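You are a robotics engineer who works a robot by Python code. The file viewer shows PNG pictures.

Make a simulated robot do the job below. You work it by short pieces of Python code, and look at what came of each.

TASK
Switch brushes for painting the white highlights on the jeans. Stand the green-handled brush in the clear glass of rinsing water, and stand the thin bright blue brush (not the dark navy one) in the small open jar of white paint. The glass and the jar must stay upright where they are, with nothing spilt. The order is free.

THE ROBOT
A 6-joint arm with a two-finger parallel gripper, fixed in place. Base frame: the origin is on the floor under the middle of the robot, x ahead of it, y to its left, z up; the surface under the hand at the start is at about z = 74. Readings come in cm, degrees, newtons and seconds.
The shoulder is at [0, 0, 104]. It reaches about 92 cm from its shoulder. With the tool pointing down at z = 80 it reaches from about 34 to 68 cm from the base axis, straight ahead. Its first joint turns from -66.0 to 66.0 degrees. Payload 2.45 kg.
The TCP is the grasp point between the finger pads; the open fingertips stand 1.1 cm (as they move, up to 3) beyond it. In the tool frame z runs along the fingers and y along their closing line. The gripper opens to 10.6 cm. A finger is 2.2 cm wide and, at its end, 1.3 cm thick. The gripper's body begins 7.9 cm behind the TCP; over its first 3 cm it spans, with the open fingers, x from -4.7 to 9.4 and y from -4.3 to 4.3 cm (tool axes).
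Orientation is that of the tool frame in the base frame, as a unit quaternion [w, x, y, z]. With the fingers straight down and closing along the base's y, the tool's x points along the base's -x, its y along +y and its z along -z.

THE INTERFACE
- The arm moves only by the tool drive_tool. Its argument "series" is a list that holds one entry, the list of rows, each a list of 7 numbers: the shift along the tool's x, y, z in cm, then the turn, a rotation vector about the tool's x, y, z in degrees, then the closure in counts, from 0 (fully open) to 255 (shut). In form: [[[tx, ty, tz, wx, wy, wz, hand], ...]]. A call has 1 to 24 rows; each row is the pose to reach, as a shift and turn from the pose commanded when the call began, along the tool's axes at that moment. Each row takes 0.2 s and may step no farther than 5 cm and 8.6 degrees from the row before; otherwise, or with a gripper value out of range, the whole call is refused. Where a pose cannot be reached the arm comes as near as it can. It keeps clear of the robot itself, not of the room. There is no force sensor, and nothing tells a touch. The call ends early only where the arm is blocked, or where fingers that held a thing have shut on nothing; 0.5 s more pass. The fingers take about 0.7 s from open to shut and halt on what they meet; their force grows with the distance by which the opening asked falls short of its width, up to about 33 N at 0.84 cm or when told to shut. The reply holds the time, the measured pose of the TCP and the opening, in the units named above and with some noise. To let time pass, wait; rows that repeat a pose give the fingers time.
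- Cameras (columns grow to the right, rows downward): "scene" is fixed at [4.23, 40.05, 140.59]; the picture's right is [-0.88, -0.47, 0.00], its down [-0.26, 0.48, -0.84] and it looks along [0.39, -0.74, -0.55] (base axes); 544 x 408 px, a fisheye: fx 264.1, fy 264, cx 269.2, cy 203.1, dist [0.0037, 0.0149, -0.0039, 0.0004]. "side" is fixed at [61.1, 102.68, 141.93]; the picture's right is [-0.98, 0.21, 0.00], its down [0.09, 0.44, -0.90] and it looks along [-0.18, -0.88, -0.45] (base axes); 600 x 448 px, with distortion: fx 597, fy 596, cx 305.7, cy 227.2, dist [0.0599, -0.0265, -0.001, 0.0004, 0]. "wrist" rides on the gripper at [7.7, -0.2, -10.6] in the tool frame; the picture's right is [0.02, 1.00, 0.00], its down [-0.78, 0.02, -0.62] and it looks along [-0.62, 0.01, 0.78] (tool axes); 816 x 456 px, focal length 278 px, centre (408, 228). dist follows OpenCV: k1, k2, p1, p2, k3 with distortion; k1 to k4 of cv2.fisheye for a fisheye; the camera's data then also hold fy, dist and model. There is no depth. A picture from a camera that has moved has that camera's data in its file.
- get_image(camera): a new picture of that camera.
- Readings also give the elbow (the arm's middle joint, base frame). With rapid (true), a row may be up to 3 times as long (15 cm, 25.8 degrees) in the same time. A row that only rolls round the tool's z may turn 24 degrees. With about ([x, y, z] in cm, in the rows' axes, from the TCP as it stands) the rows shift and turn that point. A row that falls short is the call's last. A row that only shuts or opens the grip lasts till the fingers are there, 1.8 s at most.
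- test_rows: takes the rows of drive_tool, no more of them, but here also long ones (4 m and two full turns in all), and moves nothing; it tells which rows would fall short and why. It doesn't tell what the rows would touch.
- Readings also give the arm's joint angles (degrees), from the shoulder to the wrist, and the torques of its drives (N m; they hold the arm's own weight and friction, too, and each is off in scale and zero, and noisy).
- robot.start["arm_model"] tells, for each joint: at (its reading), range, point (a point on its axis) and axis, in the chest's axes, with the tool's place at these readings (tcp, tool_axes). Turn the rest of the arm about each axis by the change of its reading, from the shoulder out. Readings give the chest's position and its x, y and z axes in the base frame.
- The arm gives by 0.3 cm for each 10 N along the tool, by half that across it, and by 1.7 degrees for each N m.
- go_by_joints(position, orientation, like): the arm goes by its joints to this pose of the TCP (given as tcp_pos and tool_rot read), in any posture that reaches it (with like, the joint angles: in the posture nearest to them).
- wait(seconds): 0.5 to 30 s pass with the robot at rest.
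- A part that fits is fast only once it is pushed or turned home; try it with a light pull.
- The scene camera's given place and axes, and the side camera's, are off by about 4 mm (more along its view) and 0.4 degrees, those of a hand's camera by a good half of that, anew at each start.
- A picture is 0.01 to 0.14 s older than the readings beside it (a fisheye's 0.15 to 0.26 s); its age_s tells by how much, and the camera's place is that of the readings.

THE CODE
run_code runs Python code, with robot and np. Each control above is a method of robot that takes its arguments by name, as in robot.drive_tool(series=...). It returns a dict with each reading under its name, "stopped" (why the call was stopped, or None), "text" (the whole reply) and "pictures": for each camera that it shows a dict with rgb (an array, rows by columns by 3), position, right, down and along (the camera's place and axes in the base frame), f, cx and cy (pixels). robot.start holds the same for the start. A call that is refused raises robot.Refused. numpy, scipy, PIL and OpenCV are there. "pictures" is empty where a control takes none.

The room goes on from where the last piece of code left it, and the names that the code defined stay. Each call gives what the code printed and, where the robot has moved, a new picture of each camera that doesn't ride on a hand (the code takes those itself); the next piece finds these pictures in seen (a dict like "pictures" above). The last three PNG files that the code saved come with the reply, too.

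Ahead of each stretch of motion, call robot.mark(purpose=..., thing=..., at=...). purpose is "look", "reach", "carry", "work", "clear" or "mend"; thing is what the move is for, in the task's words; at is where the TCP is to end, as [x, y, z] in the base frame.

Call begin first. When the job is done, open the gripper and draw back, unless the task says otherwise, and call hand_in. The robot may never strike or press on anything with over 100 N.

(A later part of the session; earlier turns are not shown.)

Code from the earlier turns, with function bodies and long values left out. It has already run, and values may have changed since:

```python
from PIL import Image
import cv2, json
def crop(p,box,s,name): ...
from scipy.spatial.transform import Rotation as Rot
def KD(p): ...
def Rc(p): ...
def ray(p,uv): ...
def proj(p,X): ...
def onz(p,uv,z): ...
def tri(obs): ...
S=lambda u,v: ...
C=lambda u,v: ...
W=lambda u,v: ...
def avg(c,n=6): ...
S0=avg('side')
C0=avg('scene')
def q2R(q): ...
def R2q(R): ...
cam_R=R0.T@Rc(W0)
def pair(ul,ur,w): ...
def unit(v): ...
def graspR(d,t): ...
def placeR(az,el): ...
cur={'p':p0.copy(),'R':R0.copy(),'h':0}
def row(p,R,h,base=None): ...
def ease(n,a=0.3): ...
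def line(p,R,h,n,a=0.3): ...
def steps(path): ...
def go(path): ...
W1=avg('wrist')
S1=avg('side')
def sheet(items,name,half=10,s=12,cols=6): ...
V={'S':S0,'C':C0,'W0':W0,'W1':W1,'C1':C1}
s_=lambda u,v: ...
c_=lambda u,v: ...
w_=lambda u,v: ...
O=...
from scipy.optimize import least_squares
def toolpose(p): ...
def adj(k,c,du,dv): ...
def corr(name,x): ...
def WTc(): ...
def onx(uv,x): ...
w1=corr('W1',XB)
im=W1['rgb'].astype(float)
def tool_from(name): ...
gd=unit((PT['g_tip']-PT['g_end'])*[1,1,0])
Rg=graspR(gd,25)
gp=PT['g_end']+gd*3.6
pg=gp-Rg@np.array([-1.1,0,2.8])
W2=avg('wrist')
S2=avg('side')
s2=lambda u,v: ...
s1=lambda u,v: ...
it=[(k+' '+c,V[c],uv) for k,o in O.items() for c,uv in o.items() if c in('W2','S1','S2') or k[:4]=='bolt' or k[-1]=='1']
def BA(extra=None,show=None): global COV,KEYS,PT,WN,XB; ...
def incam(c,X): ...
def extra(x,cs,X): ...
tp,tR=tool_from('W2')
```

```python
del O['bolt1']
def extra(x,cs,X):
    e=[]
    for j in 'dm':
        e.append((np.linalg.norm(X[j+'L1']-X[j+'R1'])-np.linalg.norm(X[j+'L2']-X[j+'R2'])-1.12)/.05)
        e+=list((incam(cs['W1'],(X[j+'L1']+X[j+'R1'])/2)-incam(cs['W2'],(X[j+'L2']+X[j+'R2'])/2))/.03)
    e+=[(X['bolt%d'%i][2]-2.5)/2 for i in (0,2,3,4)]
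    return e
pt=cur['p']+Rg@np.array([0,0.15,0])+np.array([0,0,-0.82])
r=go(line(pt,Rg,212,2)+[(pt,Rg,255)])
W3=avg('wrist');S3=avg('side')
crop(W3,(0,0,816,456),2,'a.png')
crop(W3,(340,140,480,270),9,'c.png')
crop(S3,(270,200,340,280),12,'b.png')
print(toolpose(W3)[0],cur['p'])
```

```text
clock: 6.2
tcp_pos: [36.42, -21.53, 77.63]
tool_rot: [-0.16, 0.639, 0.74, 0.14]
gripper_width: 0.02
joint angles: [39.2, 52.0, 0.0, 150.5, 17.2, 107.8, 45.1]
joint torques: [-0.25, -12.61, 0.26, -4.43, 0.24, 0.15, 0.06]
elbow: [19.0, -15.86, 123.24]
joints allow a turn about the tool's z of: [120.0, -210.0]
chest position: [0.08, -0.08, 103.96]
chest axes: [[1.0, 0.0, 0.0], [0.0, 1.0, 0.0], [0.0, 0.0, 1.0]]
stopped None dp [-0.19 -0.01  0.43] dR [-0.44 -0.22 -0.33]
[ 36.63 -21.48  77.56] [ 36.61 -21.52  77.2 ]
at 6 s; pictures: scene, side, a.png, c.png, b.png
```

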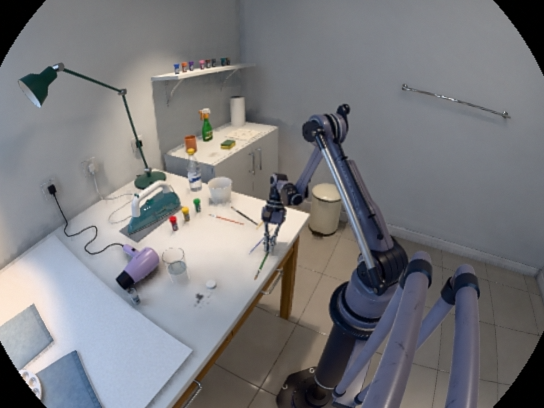

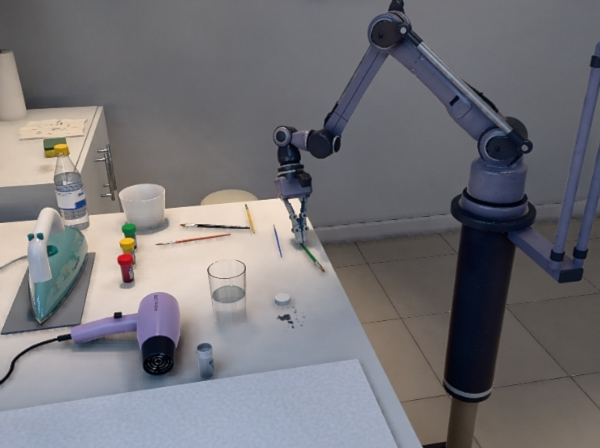

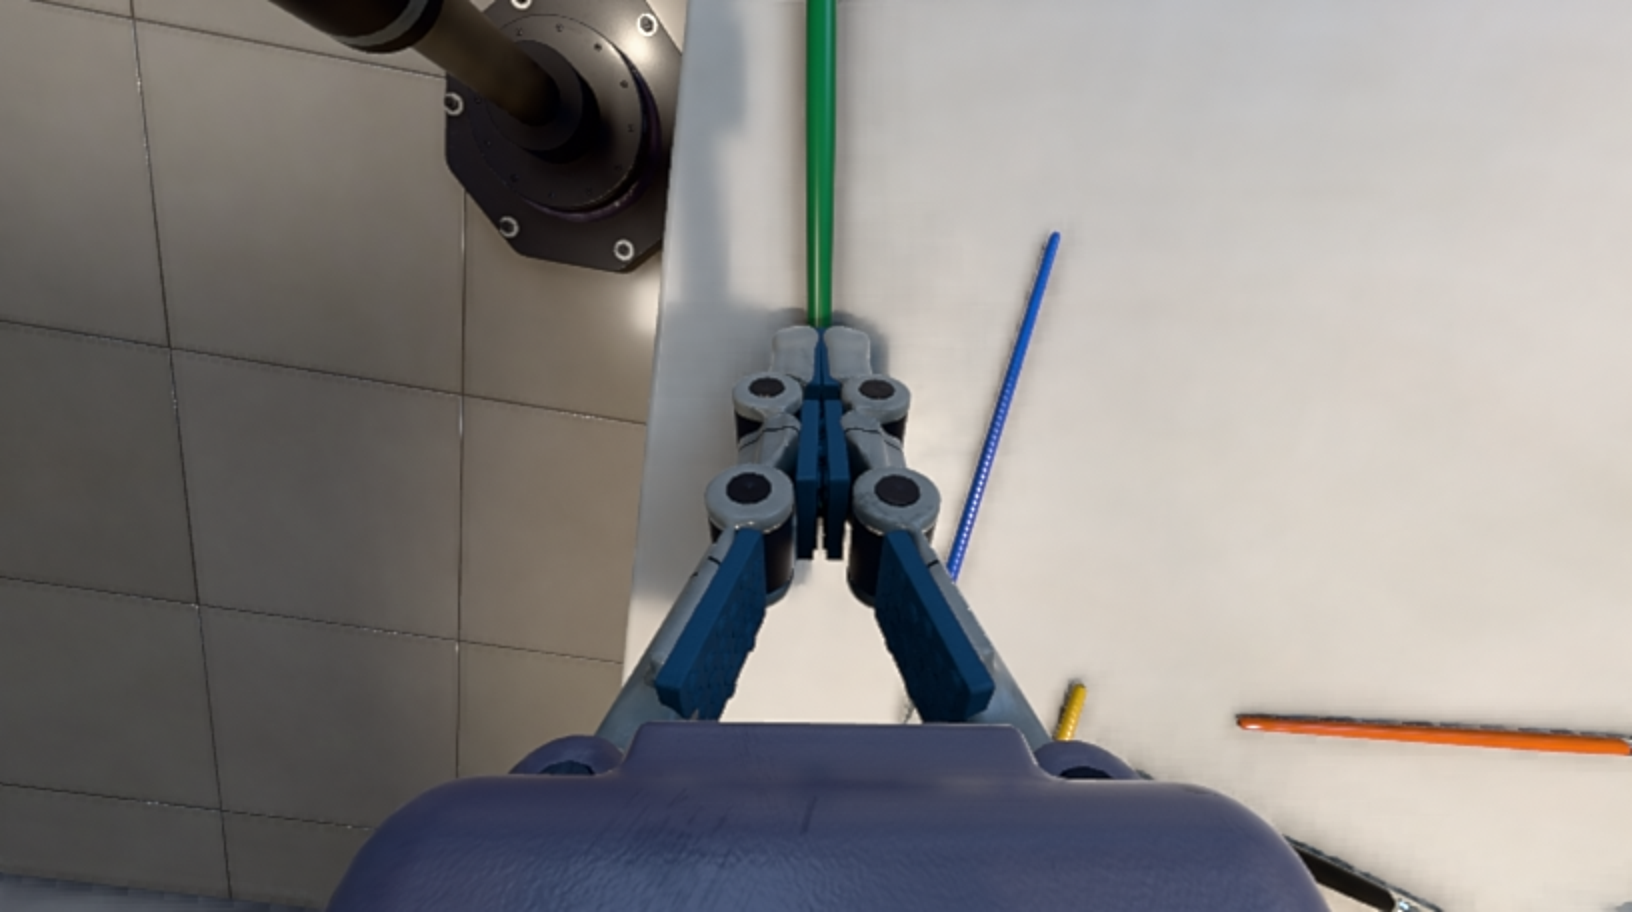

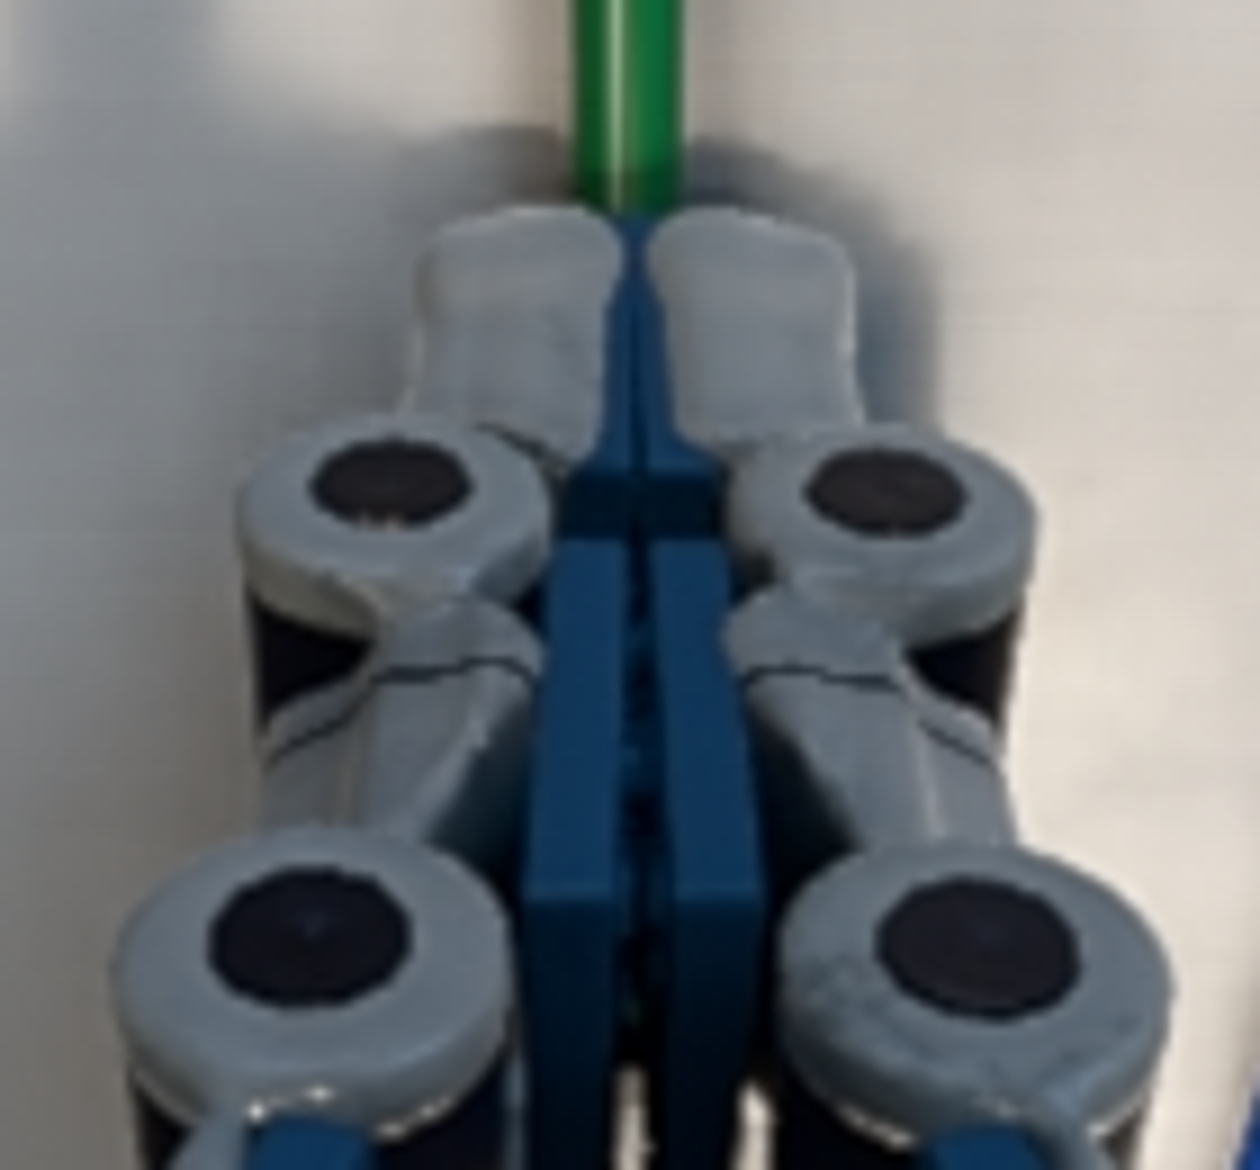

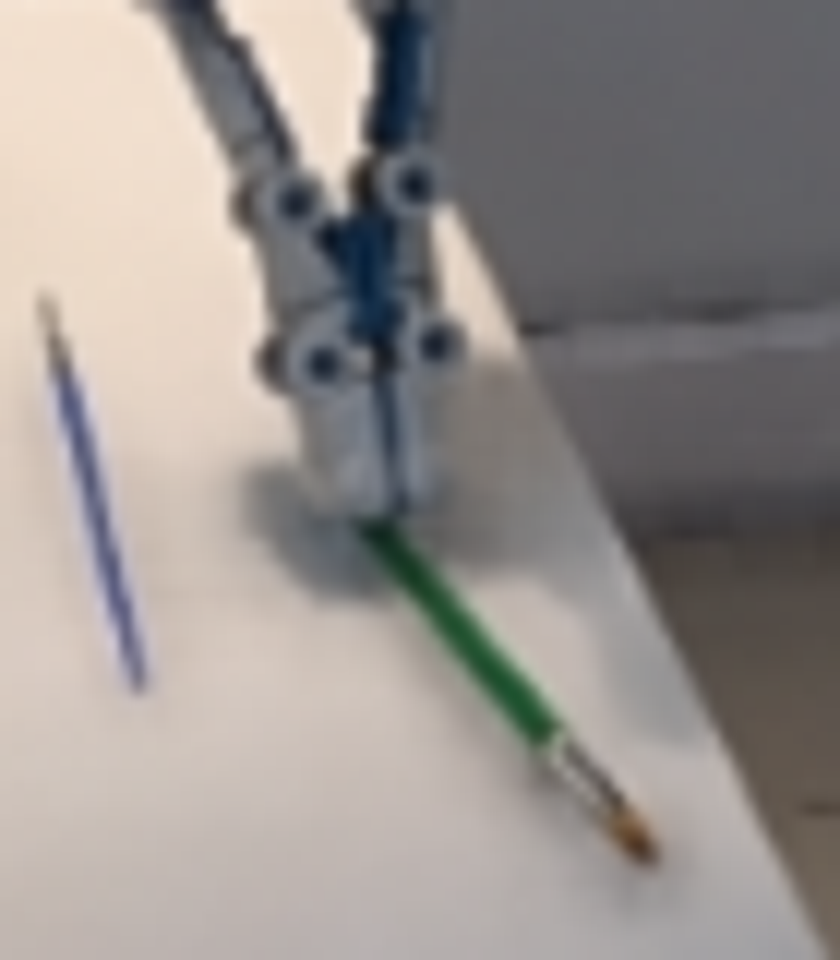

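```python
V.update(W3=W3,S3=S3)
O['b_end']['W3']=w_(1057,231.5);O['r_end']['W3']=w_(1237,721.5);O['r_end']['W2']=w_(1235,717);O['y_end']['W3']=w_(1081,684)
c3=lambda u,v:(340+u/9-.5,140+v/9-.5)
O['dL3']={'S3':s2(436,343),'W3':c3(390,484)};O['dR3']={'S3':s2(322,363),'W3':c3(886,492)}
O['mL3']={'S3':s2(413,184),'W3':c3(311,937)};O['mR3']={'S3':s2(294,202),'W3':c3(978,947)}
for i,b in {0:(647,23),2:(624,250),3:(508,227),4:(453,103)}.items(): O['bolt%d'%i]['W3']=w_(*b)
it=[(k+' '+c,V[c],uv) for k,o in O.items() for c,uv in o.items() if c in('W3','S3')]
sheet(it,'a.png',half=12,s=10)
BA(extra,show=['g_end','g_fer','g_tip','b_end','b_tip','r_end','y_end','dL2','dR2','dL3','dR3','mL3','mR3','bolt0','bolt2','bolt3','bolt4'])
for n in ['W2','W3']:
    tp,tR=tool_from(n);print(n,tp,np.degrees(Rot.from_matrix(tR@Rg.T).as_rotvec()))
    for k in ['dL','dR','mL','mR']: print(k,tR.T@(PT[k+n[1]]-tp))
a=[Image.fromarray(s['rgb']).crop((290,225,332,280)).resize((504,660),Image.BICUBIC) for s in (S0,S2,S3)]
o=Image.new('RGB',(1512,660));[o.paste(i,(504*k,0)) for k,i in enumerate(a)];o.save('b.png')
a=[Image.fromarray(s['rgb']).crop((244,230,286,285)).resize((504,660),Image.BICUBIC) for s in (C0,avg('scene'))]
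o=Image.new('RGB',(1008,660));[o.paste(i,(504*k,0)) for k,i in enumerate(a)];o.save('c.png')
```

```text
cost 30.686927914932156 112
[[-0.01  0.13  0.15 -0.07 -0.02  0.28]
 [ 0.15  0.18  0.56 -0.25  0.09 -0.01]
 [-0.    0.21  0.04 -0.18 -0.07 -0.08]
 [ 0.03  0.04  0.01 -0.1   0.06 -0.02]
 [-0.01 -0.01 -0.02  0.   -0.14 -0.03]
 [-0.03  0.06 -0.03 -0.    0.01 -0.01]
 [ 0.01 -0.02  0.05  0.02  0.02  0.02]]
[0.11 0.15 0.22 0.15 0.11 0.12]
g_end [ 36.93 -24.54  74.53] [0.13 0.16 0.26] {'S': [-0.1, -0.1], 'C': [0.0, -0.2], 'W0': [0.1, 0.4], 'W1': [-0.3, 0.0], 'W2': [-0.0, -0.1]}
g_tip [34.22 -6.72 74.46] [0.12 0.16 0.28] {'S': [0.3, 0.2], 'C': [-0.3, -0.1], 'W0': [-0.1, 0.1]}
g_fer [ 34.91 -11.21  74.77] [0.12 0.12 0.25] {'S': [0.4, -0.2], 'C': [0.1, 0.3], 'W0': [0.0, 0.2], 'W1': [0.0, 0.0]}
b_end [ 42.15 -15.84  74.28] [0.14 0.13 0.25] {'S': [-0.3, -0.0], 'C': [-1.1, 0.5], 'W0': [-0.3, -0.2], 'W1': [0.3, -0.1], 'W2': [-0.1, 0.0], 'W3': [-0.2, -0.0]}
b_tip [ 41.17 -33.47  74.33] [0.15 0.2  0.28] {'S': [-0.3, -0.4], 'C': [0.7, -0.5], 'W0': [0.2, 0.0], 'W1': [-0.1, -0.1]}
r_end [ 52.5  -29.97  74.24] [0.18 0.18 0.26] {'S': [-0.1, 0.4], 'C': [0.5, 0.5], 'W0': [-0.3, -0.1], 'W1': [0.2, 0.1], 'W2': [0.1, -0.1], 'W3': [-0.1, 0.0]}
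y_end [ 46.68 -29.27  74.43] [0.16 0.18 0.27] {'S': [-0.2, -0.2], 'C': [-0.6, 0.9], 'W0': [0.1, -0.7], 'W2': [-0.1, 0.2], 'W3': [0.2, -0.0]}
dL2 [ 33.95 -20.75  78.98] [0.12 0.15 0.27] {'S2': [-0.0, 0.0], 'W2': [0.0, -0.0]}
dR2 [ 38.3  -20.09  78.99] [0.13 0.14 0.26] {'S2': [0.1, 0.0], 'W2': [-0.0, -0.0]}
bolt0 [ 7.55 15.32  2.4 ] [0.67 0.81 1.95] {'W1': [0.2, -0.3], 'W2': [-0.2, -0.0], 'W3': [-0.0, 0.3]}
bolt2 [  6.95 -14.18   2.6 ] [0.67 0.28 1.92] {'W1': [0.2, 0.4], 'W2': [-0.1, -0.1], 'W3': [-0.1, -0.2]}
bolt3 [ -9.47 -13.88   3.45] [1.02 0.29 1.92] {'W1': [-0.3, 0.2], 'W2': [0.1, 0.1], 'W3': [0.2, -0.2]}
bolt4 [-17.73   0.98   3.12] [1.16 0.51 1.86] {'W1': [-0.2, 0.1], 'W2': [0.2, -0.0], 'W3': [0.0, -0.0]}
dL3 [ 35.27 -20.75  78.6 ] [0.12 0.15 0.28] {'S3': [-0.1, 0.0], 'W3': [-0.0, -0.0]}
dR3 [ 37.57 -20.41  78.58] [0.13 0.15 0.27] {'S3': [0.1, 0.0], 'W3': [0.0, 0.0]}
mL3 [ 35.39 -22.08  81.47] [0.12 0.16 0.28] {'S3': [0.1, -0.0], 'W3': [0.0, 0.0]}
mR3 [ 37.83 -21.71  81.49] [0.13 0.16 0.27] {'S3': [0.1, 0.0], 'W3': [0.0, 0.0]}
W2 [ 36.27 -21.41  78.04] [ 0.18  0.17 -0.19]
dL [ 1.3  -2.2  -0.43]
dR [ 1.31  2.21 -0.44]
mL [ 1.32 -2.28 -3.63]
mR [ 1.32  2.28 -3.63]
W3 [ 36.54 -21.48  77.49] [-0.3  -0.07 -0.17]
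dL [ 1.29 -1.15 -0.63]
dR [ 1.28  1.18 -0.61]
mL [ 1.28 -1.22 -3.79]
mR [ 1.3   1.25 -3.81]
at 6 s; pictures: a.png, b.png, c.png
```

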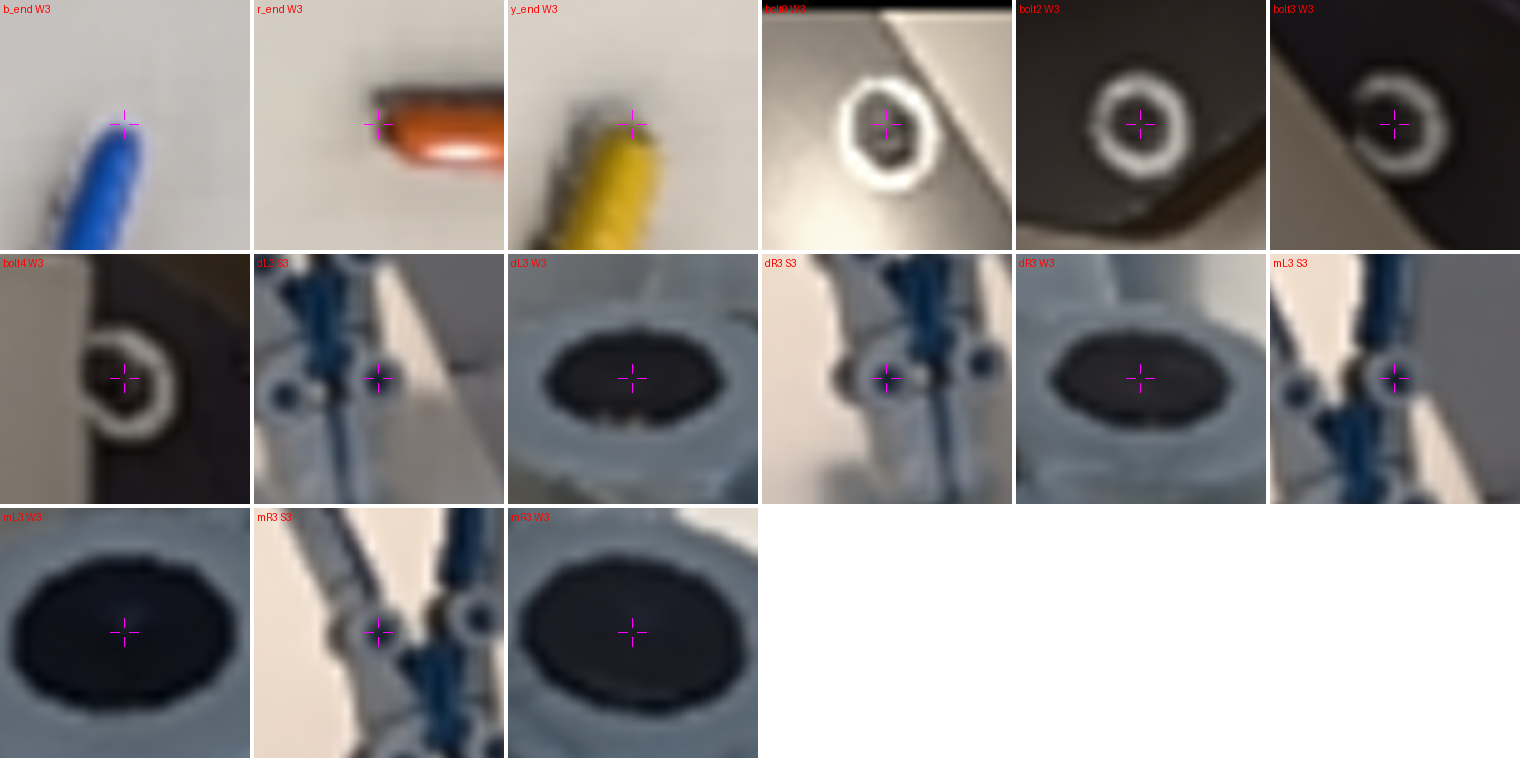

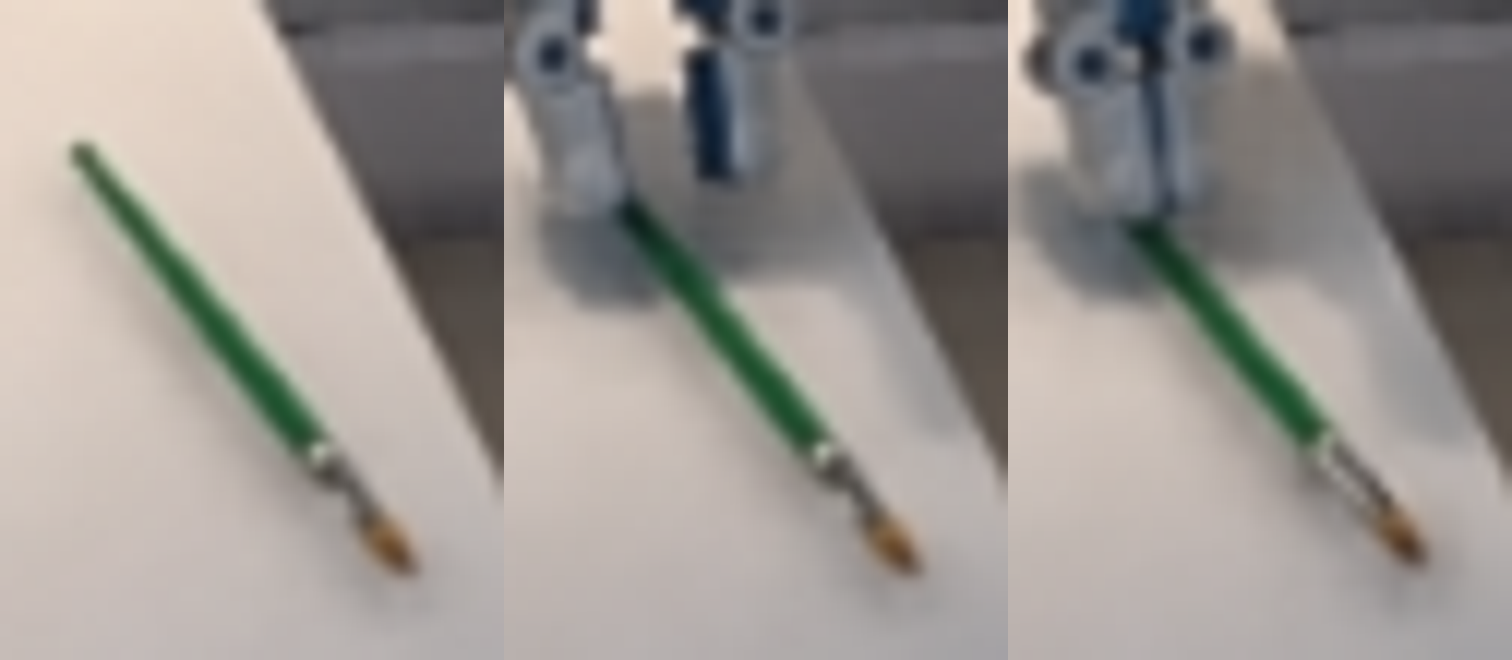

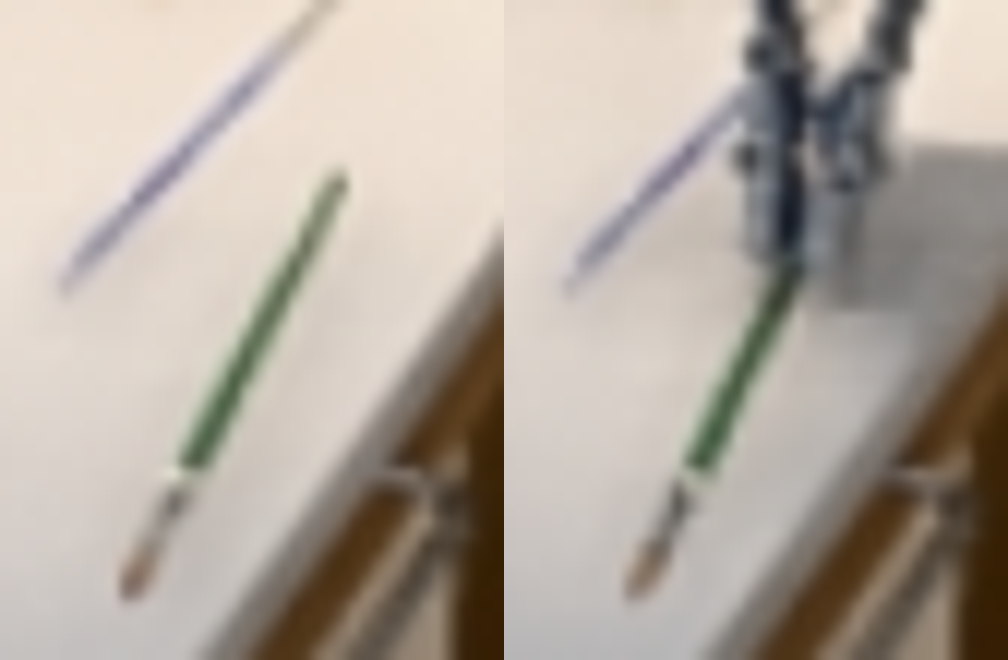

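```python
pt=cur['p']+np.array([0,0,-0.35])+Rg@np.array([0,-0.04,0]);up=cur['p']+np.array([0,0,0.35])
robot.mark(purpose='mend',thing='green-handled brush',at=[float(v) for v in pt])
r=go([(up,Rg,255),(up,Rg,215),((up+pt)/2,Rg,215),(pt,Rg,215)])
W4=avg('wrist');S4=avg('side')
crop(W4,(0,0,816,456),2,'a.png')
crop(W4,(340,140,480,270),9,'c.png')
crop(S4,(270,200,340,280),12,'b.png')
print(toolpose(W4)[0],cur['p'])
```

```text
clock: 7.4
tcp_pos: [36.31, -21.46, 77.18]
tool_rot: [-0.163, 0.638, 0.739, 0.141]
gripper_width: 1.67
joint angles: [39.4, 52.9, 0.0, 151.1, 17.4, 108.3, 45.1]
joint torques: [0.04, -13.86, 0.05, -5.54, 0.25, 0.21, 0.03]
elbow: [19.12, -15.87, 122.67]
joints allow a turn about the tool's z of: [120.0, -210.0]
chest position: [0.08, -0.08, 103.96]
chest axes: [[1.0, 0.0, 0.0], [0.0, 1.0, 0.0], [0.0, 0.0, 1.0]]
stopped None dp [-0.26  0.07  0.33] dR [-0.1  -0.04 -0.29]
[ 36.49 -21.52  77.18] [ 36.57 -21.53  76.85]
at 7 s; pictures: scene, side, a.png, c.png, b.png
```

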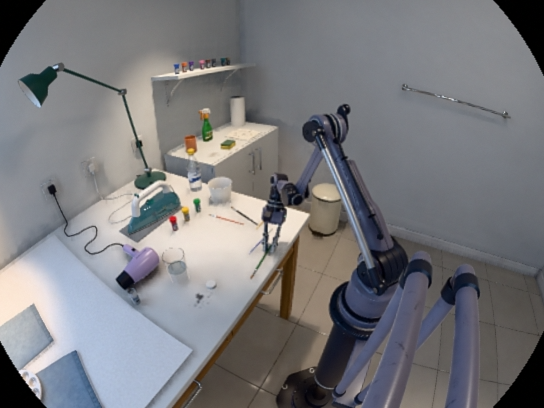

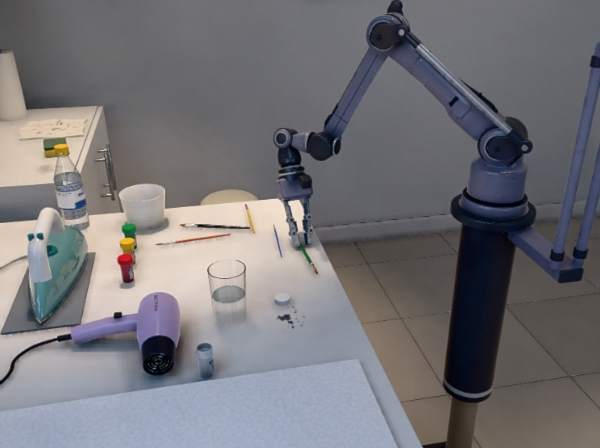

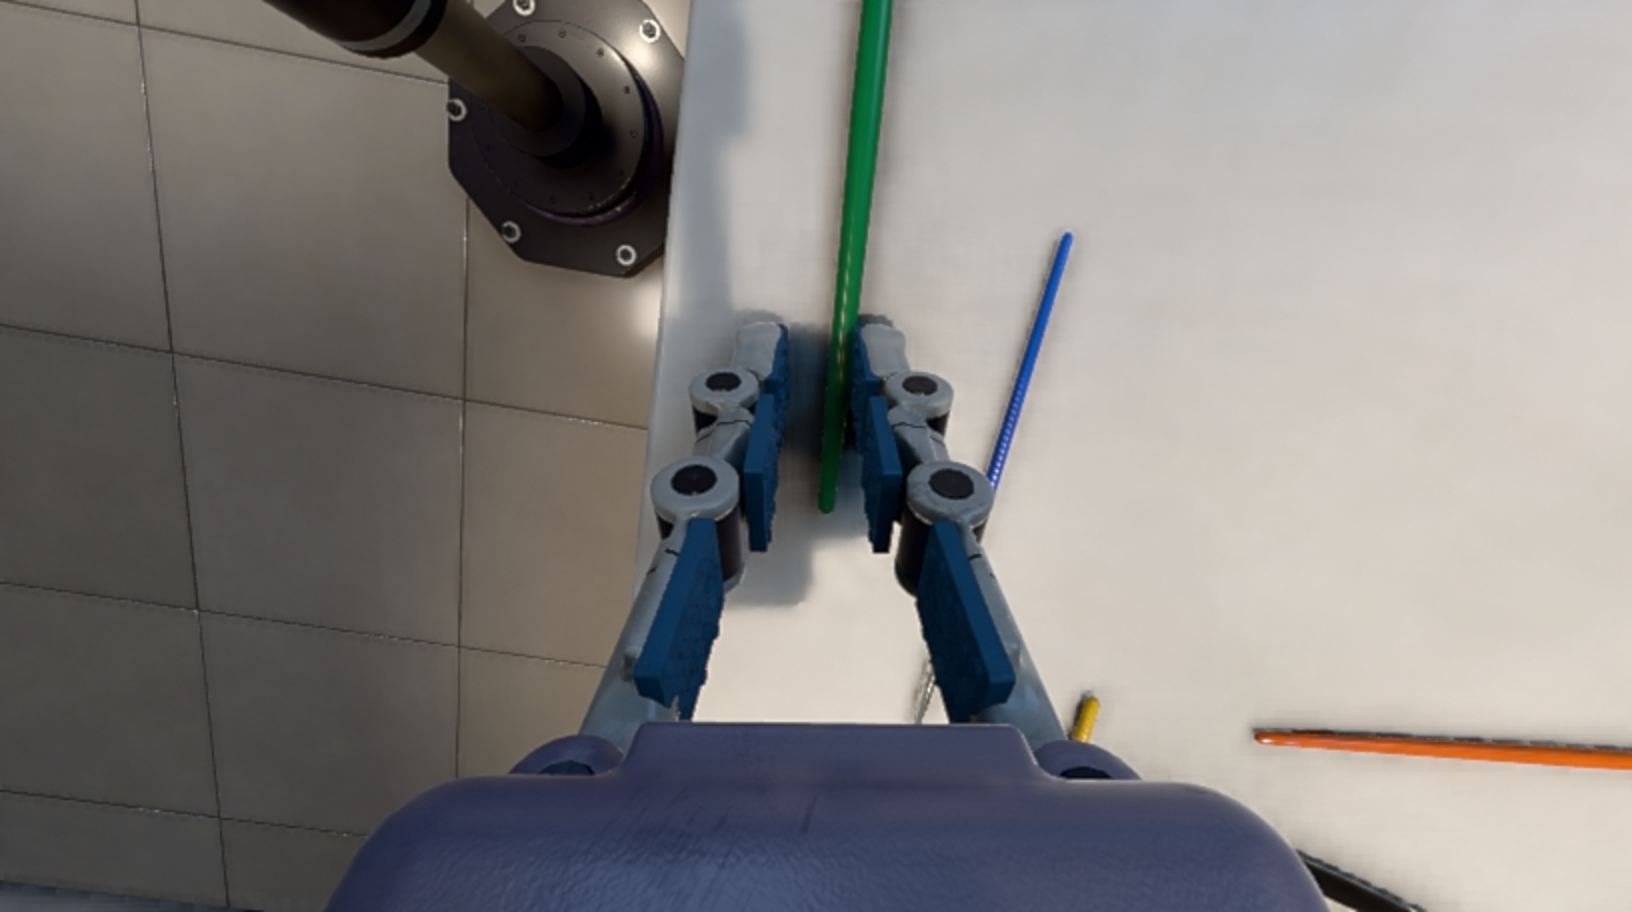

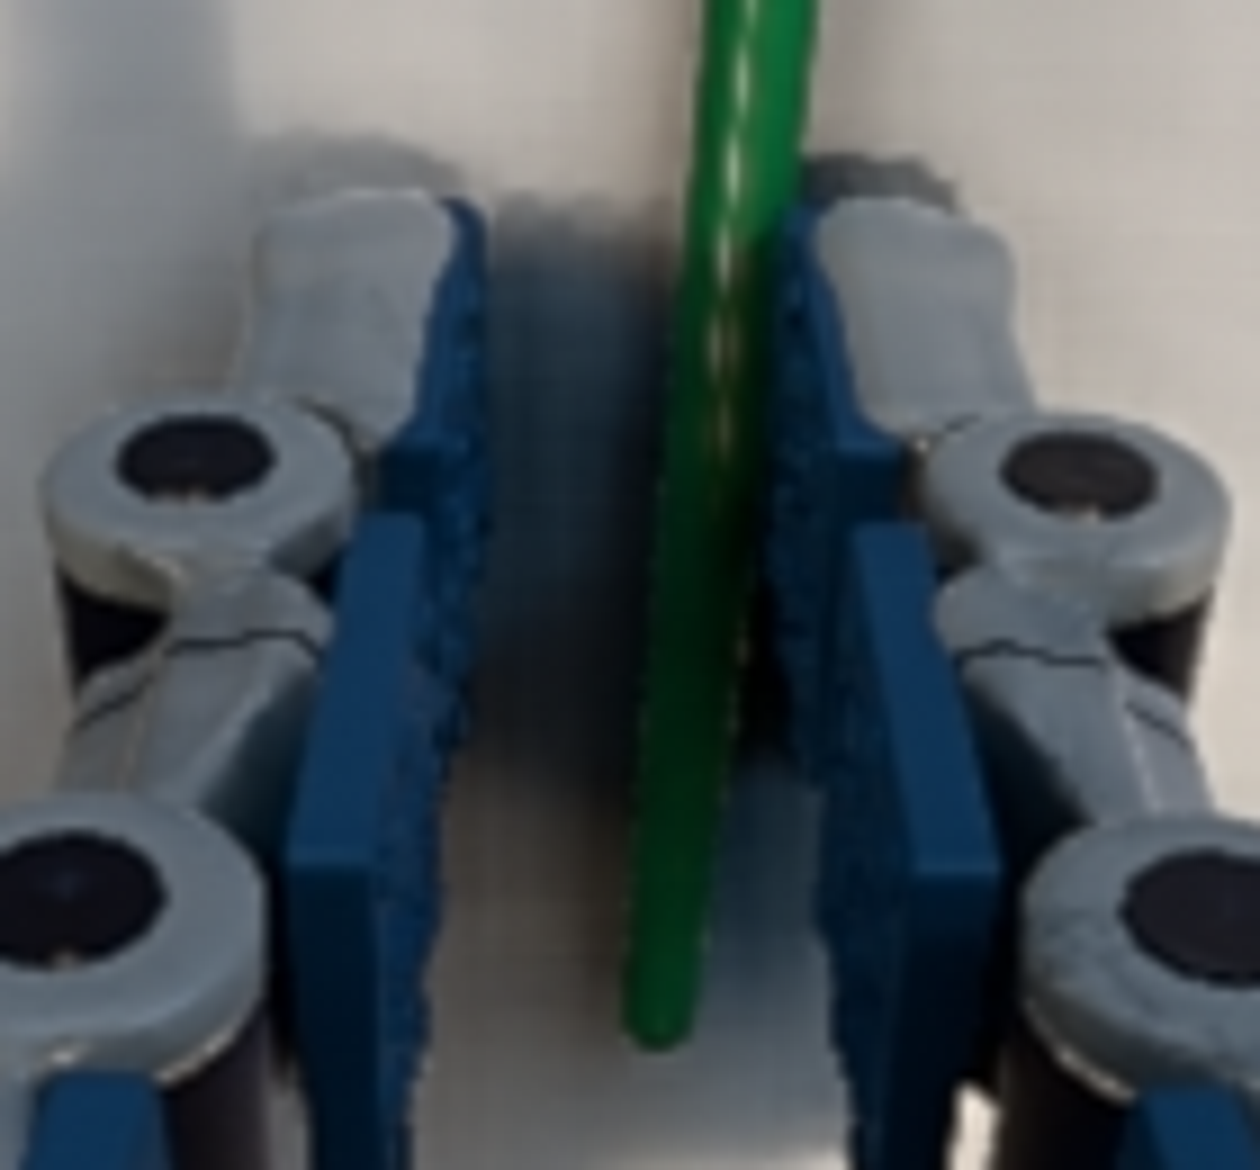

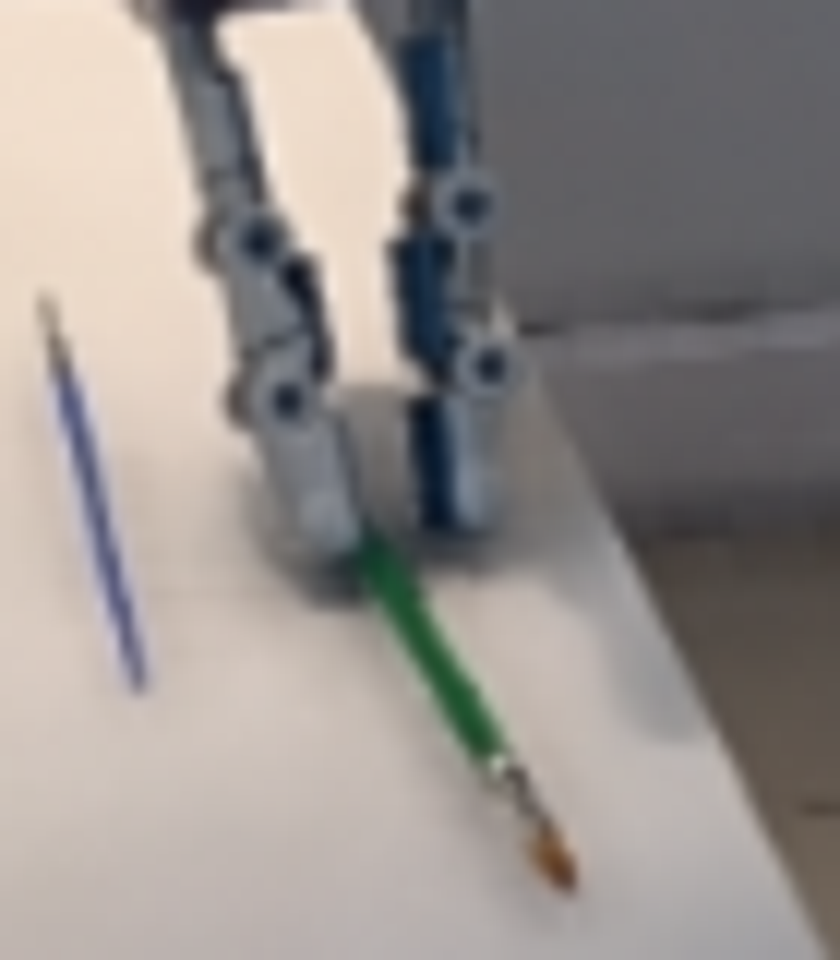

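```python
def locate(Wp,obs,prior=True):
    # pose of the tool from known points seen by the wrist camera
    tp,tR=toolpose(Wp);t=WTc()
    def cam(x):
        R=Rot.from_rotvec(np.radians(x[3:])).as_matrix()@tR;c=dict(Wp);c['position']=tp+x[:3]+R@t['position'];c['right'],c['down'],c['along']=(R@Rc(t)).T;return c,R
    def f(x):
        return np.r_[((proj(cam(x)[0],[PT[k] for k in obs])-np.array(list(obs.values())))/.3).ravel(),x/np.array([.15]*3+[.15]*3)]
    s=least_squares(f,np.zeros(6));c,R=cam(s.x);print('res',np.round(s.fun[:-6]*.3,1))
    return tp+s.x[:3],R,c
tp,tR,w4=locate(W4,{'b_end':w_(1069,233),'r_end':w_(1254,737),'y_end':w_(1092,698),'bolt0':w_(650,30),'bolt2':w_(626,255),'bolt3':w_(511,232),'bolt4':w_(457,110)})
print(tp,np.degrees(Rot.from_matrix(tR@Rg.T).as_rotvec()),tp+tR@np.array([-1.1,0,2.88]))
print(onz(w4,w_(826,513),74.5),onz(w4,w_(877,3),74.5),tri([(corr('S',XB),s2(572,893)),(corr('C',XB),(251,280))]))
```

```text
res [-0.4  0.  -0.2  0.   0.6 -0.   0.1  0.2  0.1 -0.   0.   0.  -0.2 -0.4]
[ 36.41 -21.43  77.04] [ 0.22  0.21 -0.15] [ 36.36 -21.2   73.97]
[ 37.15 -24.5   74.5 ] [ 36.16 -11.68  74.5 ] (array([35.46, -6.74, 73.94]), [0.36, 0.36])
at 7 s; pictures: none, as the robot has not moved
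```

```python
pt=cur['p']+np.array([0,0,-0.15])+Rg@np.array([0,0.1,0])
r=go([(pt,Rg,215),(pt,Rg,215),(pt,Rg,255)])
W5=avg('wrist');S5=avg('side')
crop(W5,(0,0,816,456),2,'a.png')
crop(W5,(340,140,480,270),9,'c.png')
crop(S5,(270,200,340,280),12,'b.png')
print(toolpose(W5)[0],cur['p'])
```

```text
clock: 8.7
tcp_pos: [36.4, -21.51, 77.02]
tool_rot: [-0.163, 0.638, 0.739, 0.141]
gripper_width: 0.61
joint angles: [39.3, 53.1, 0.0, 151.1, 17.4, 108.2, 45.1]
joint torques: [-0.47, -13.05, 0.06, -5.25, 0.37, -0.02, 0.06]
elbow: [19.03, -15.97, 122.84]
joints allow a turn about the tool's z of: [120.0, -210.0]
chest position: [0.07, -0.08, 103.96]
chest axes: [[1.0, 0.0, 0.0001], [0.0, 1.0, 0.0], [-0.0001, 0.0, 1.0]]
stopped None dp [-0.27  0.    0.32] dR [-0.1  -0.04 -0.29]
[ 36.6  -21.59  77.  ] [ 36.67 -21.51  76.7 ]
at 9 s; pictures: scene, side, a.png, c.png, b.png
```

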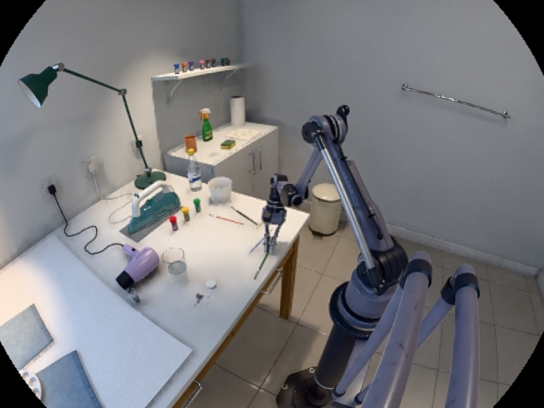

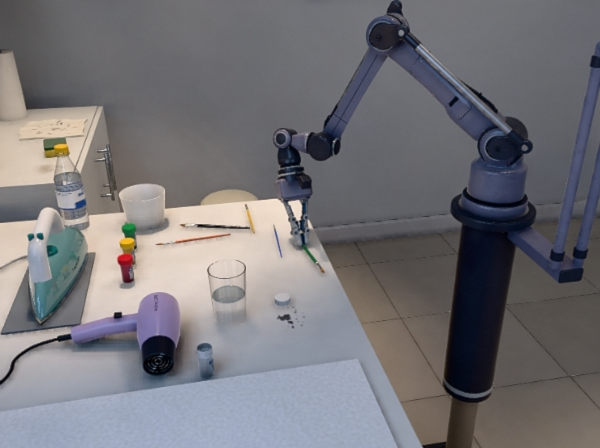

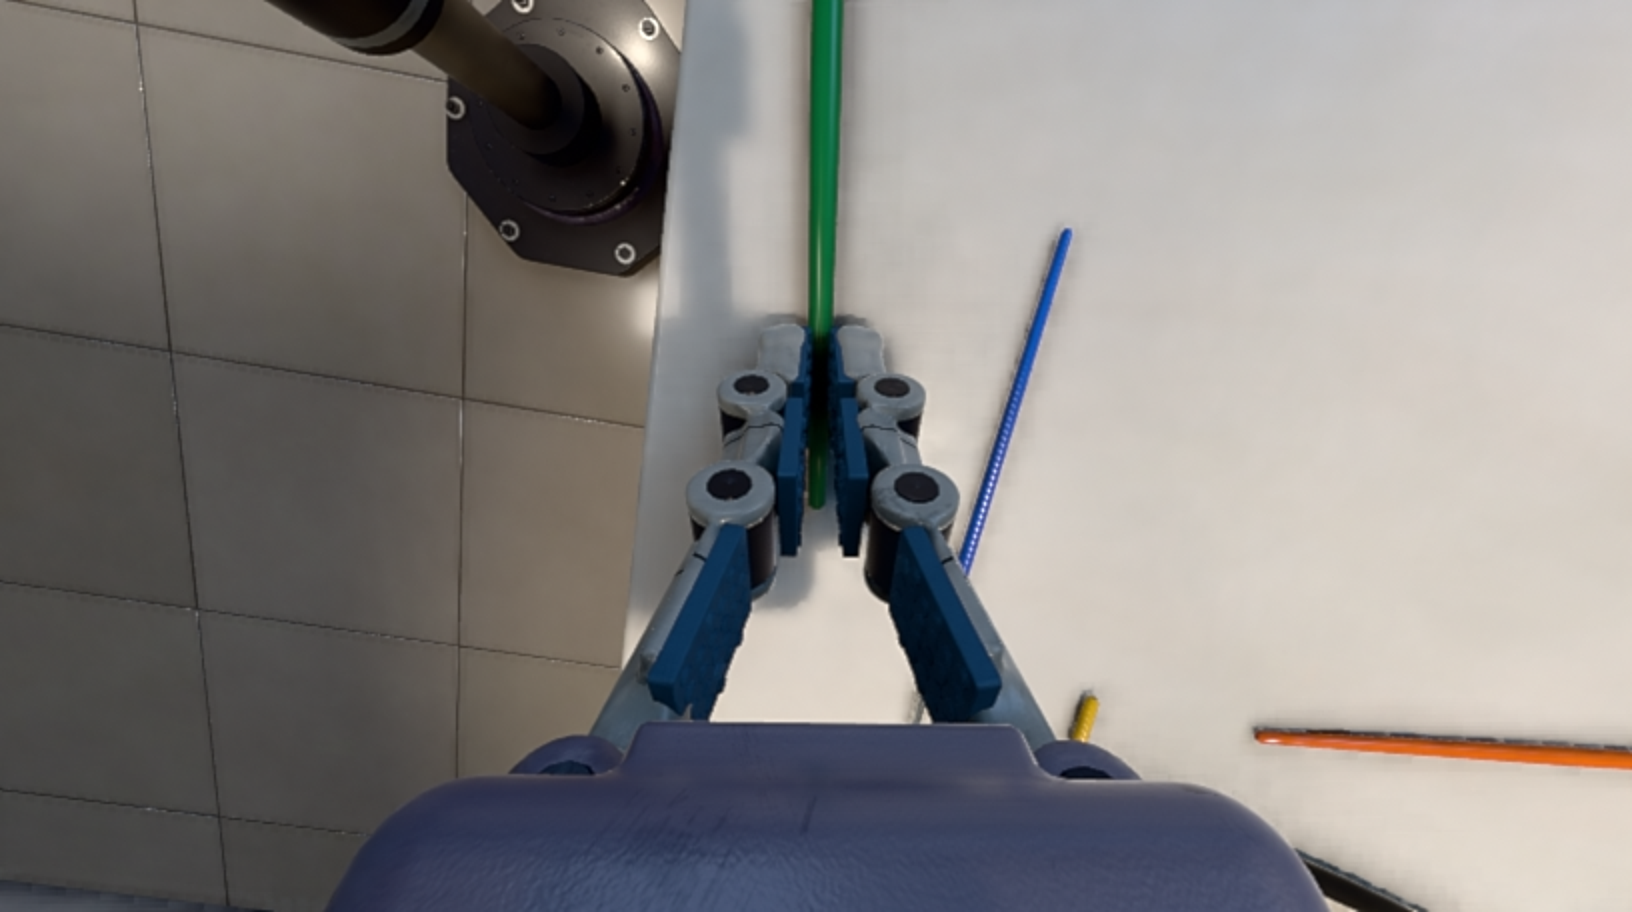

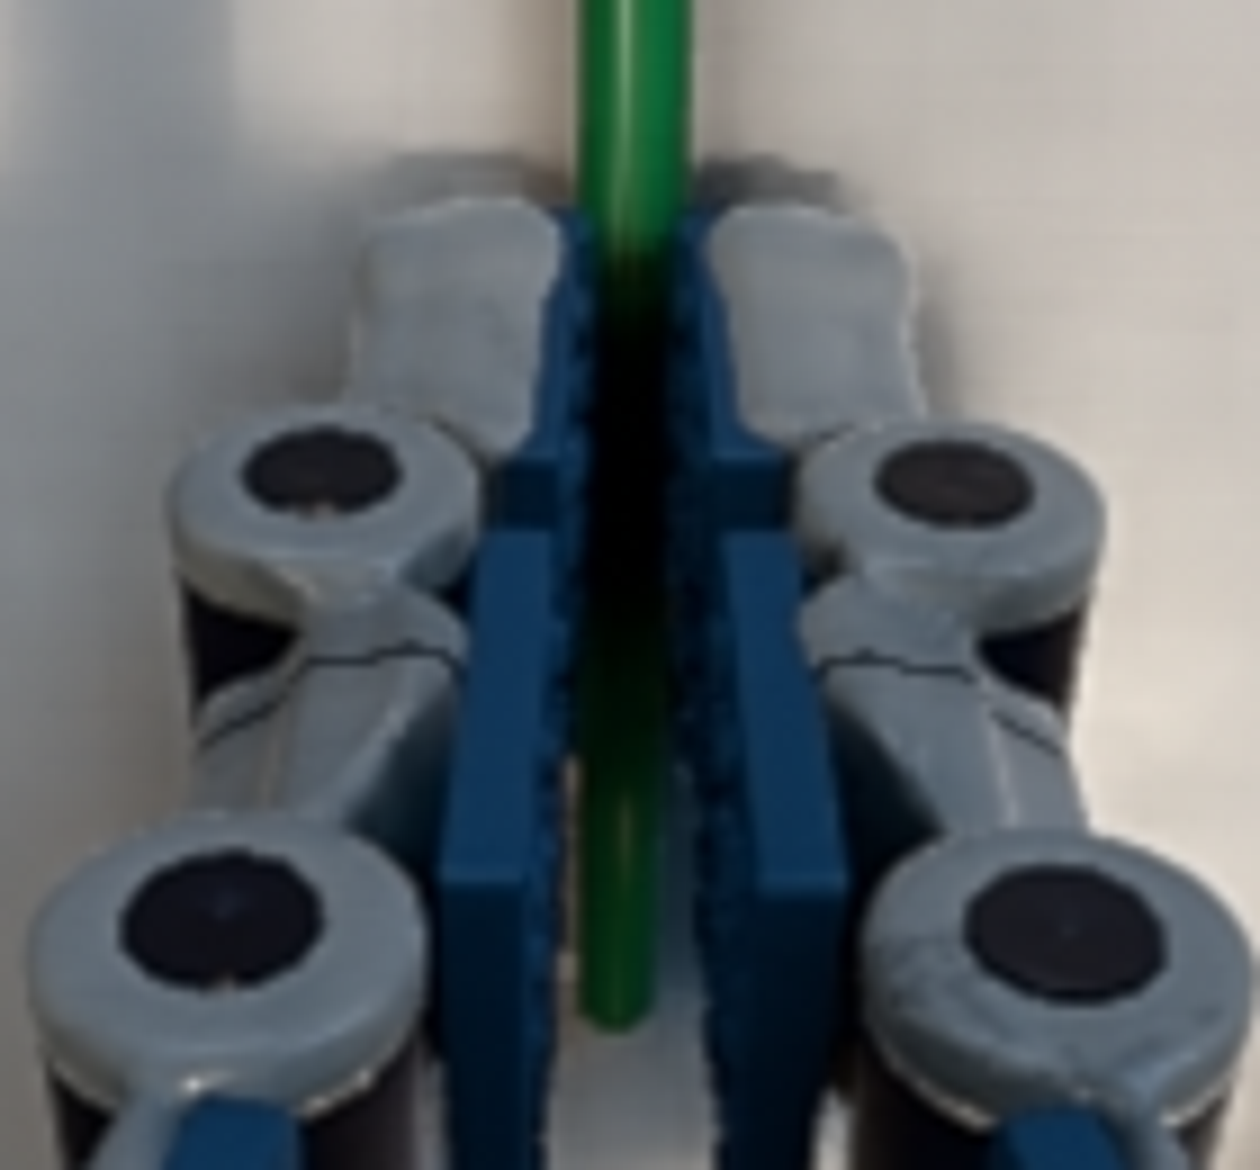

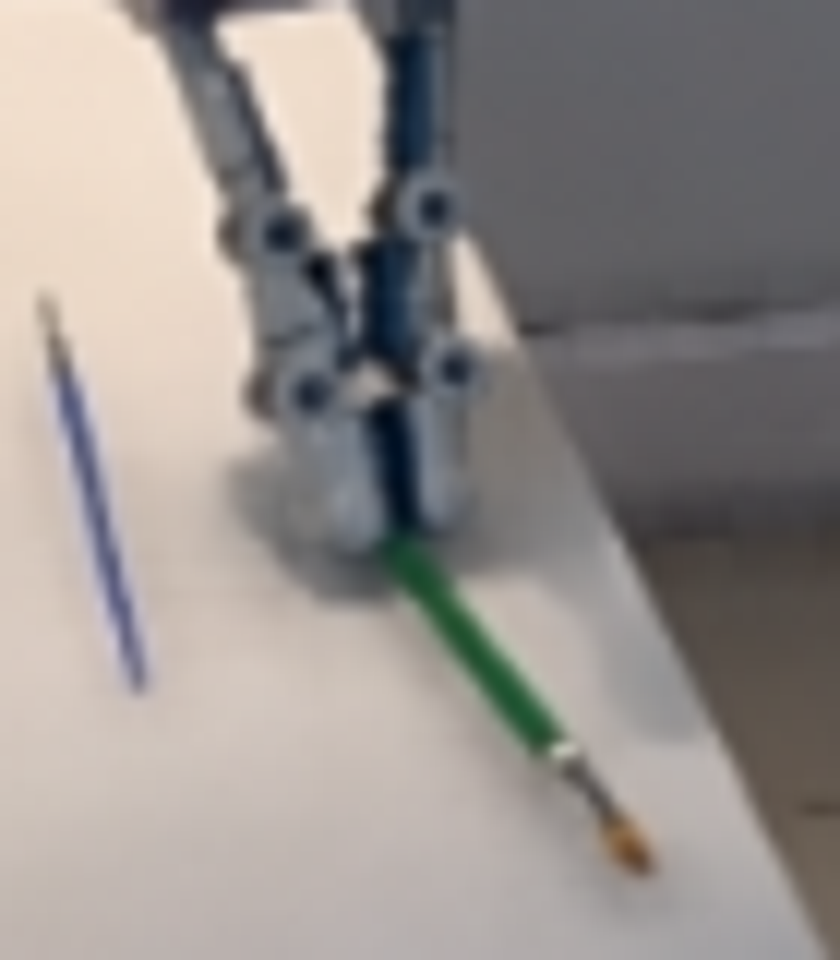

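```python
tp,tR,w5=locate(W5,{'b_end':w_(1068,228.5),'r_end':w_(1254,736),'y_end':w_(1091,696),'bolt0':w_(649,28),'bolt2':w_(625,253),'bolt3':w_(509,230),'bolt4':w_(455,108)})
print(tp)
gE=tR.T@(onz(w5,w_(817,509),74.5)-tp);gT=tR.T@(onz(corr('S',XB),s2(648,873),74.46)-tp);print(gE,gT,np.linalg.norm(gE-gT))
G=np.array([55.85,5.0,84.9]);azg=-20;hg=np.array([np.cos(np.radians(azg)),np.sin(np.radians(azg)),0])
Rgf=placeR(azg,49);tipf=G-1.7*hg;tipf[2]=75.2;pgf=tipf-Rgf@gT;print(pgf)
robot.mark(purpose='carry',thing='green-handled brush',at=[float(v) for v in pgf])
r=go(line(cur['p']+np.array([0.6,0.6,6]),Rg,255,4))
W6=avg('wrist');S6=avg('side');C6=avg('scene')
crop(W6,(0,0,816,456),2,'a.png')
crop(S6,(260,170,350,280),10,'b.png')
Sm=np.mean([s['rgb'].astype(float) for s in (S1,S2,S3,S4,S5)],0)[255:335,200:256]
Sm=np.clip((Sm-cv2.GaussianBlur(Sm,(0,0),6))*5+128,0,255).astype(np.uint8)
Image.fromarray(Sm).resize((56*12,80*12),Image.BICUBIC).save('c.png')
```

```text
res [-0.3 -0.1 -0.4 -0.1  0.7  0.3  0.   0.1 -0.1  0.2  0.2  0.1 -0.1 -0.5]
[ 36.49 -21.53  76.96]
[-3.76  0.02  0.94] [12.38 -0.02  8.58] 17.861832516354813
[57.75  4.33 89.8 ]
clock: 10.0
tcp_pos: [37.06, -20.85, 82.77]
tool_rot: [-0.162, 0.638, 0.739, 0.142]
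gripper_width: 0.61
joint angles: [38.3, 44.0, 0.0, 143.3, 17.7, 107.8, 46.1]
joint torques: [-0.35, -13.96, 0.15, -6.45, 0.61, 0.46, 0.12]
elbow: [16.76, -13.37, 126.42]
joints allow a turn about the tool's z of: [120.0, -210.0]
chest position: [0.08, -0.08, 103.96]
chest axes: [[1.0, 0.0, 0.0], [0.0, 1.0, 0.0], [0.0, 0.0, 1.0]]
stopped None dp [-0.21  0.06  0.07] dR [-0.09 -0.2  -0.32]
at 10 s; pictures: scene, side, a.png, b.png, c.png
```

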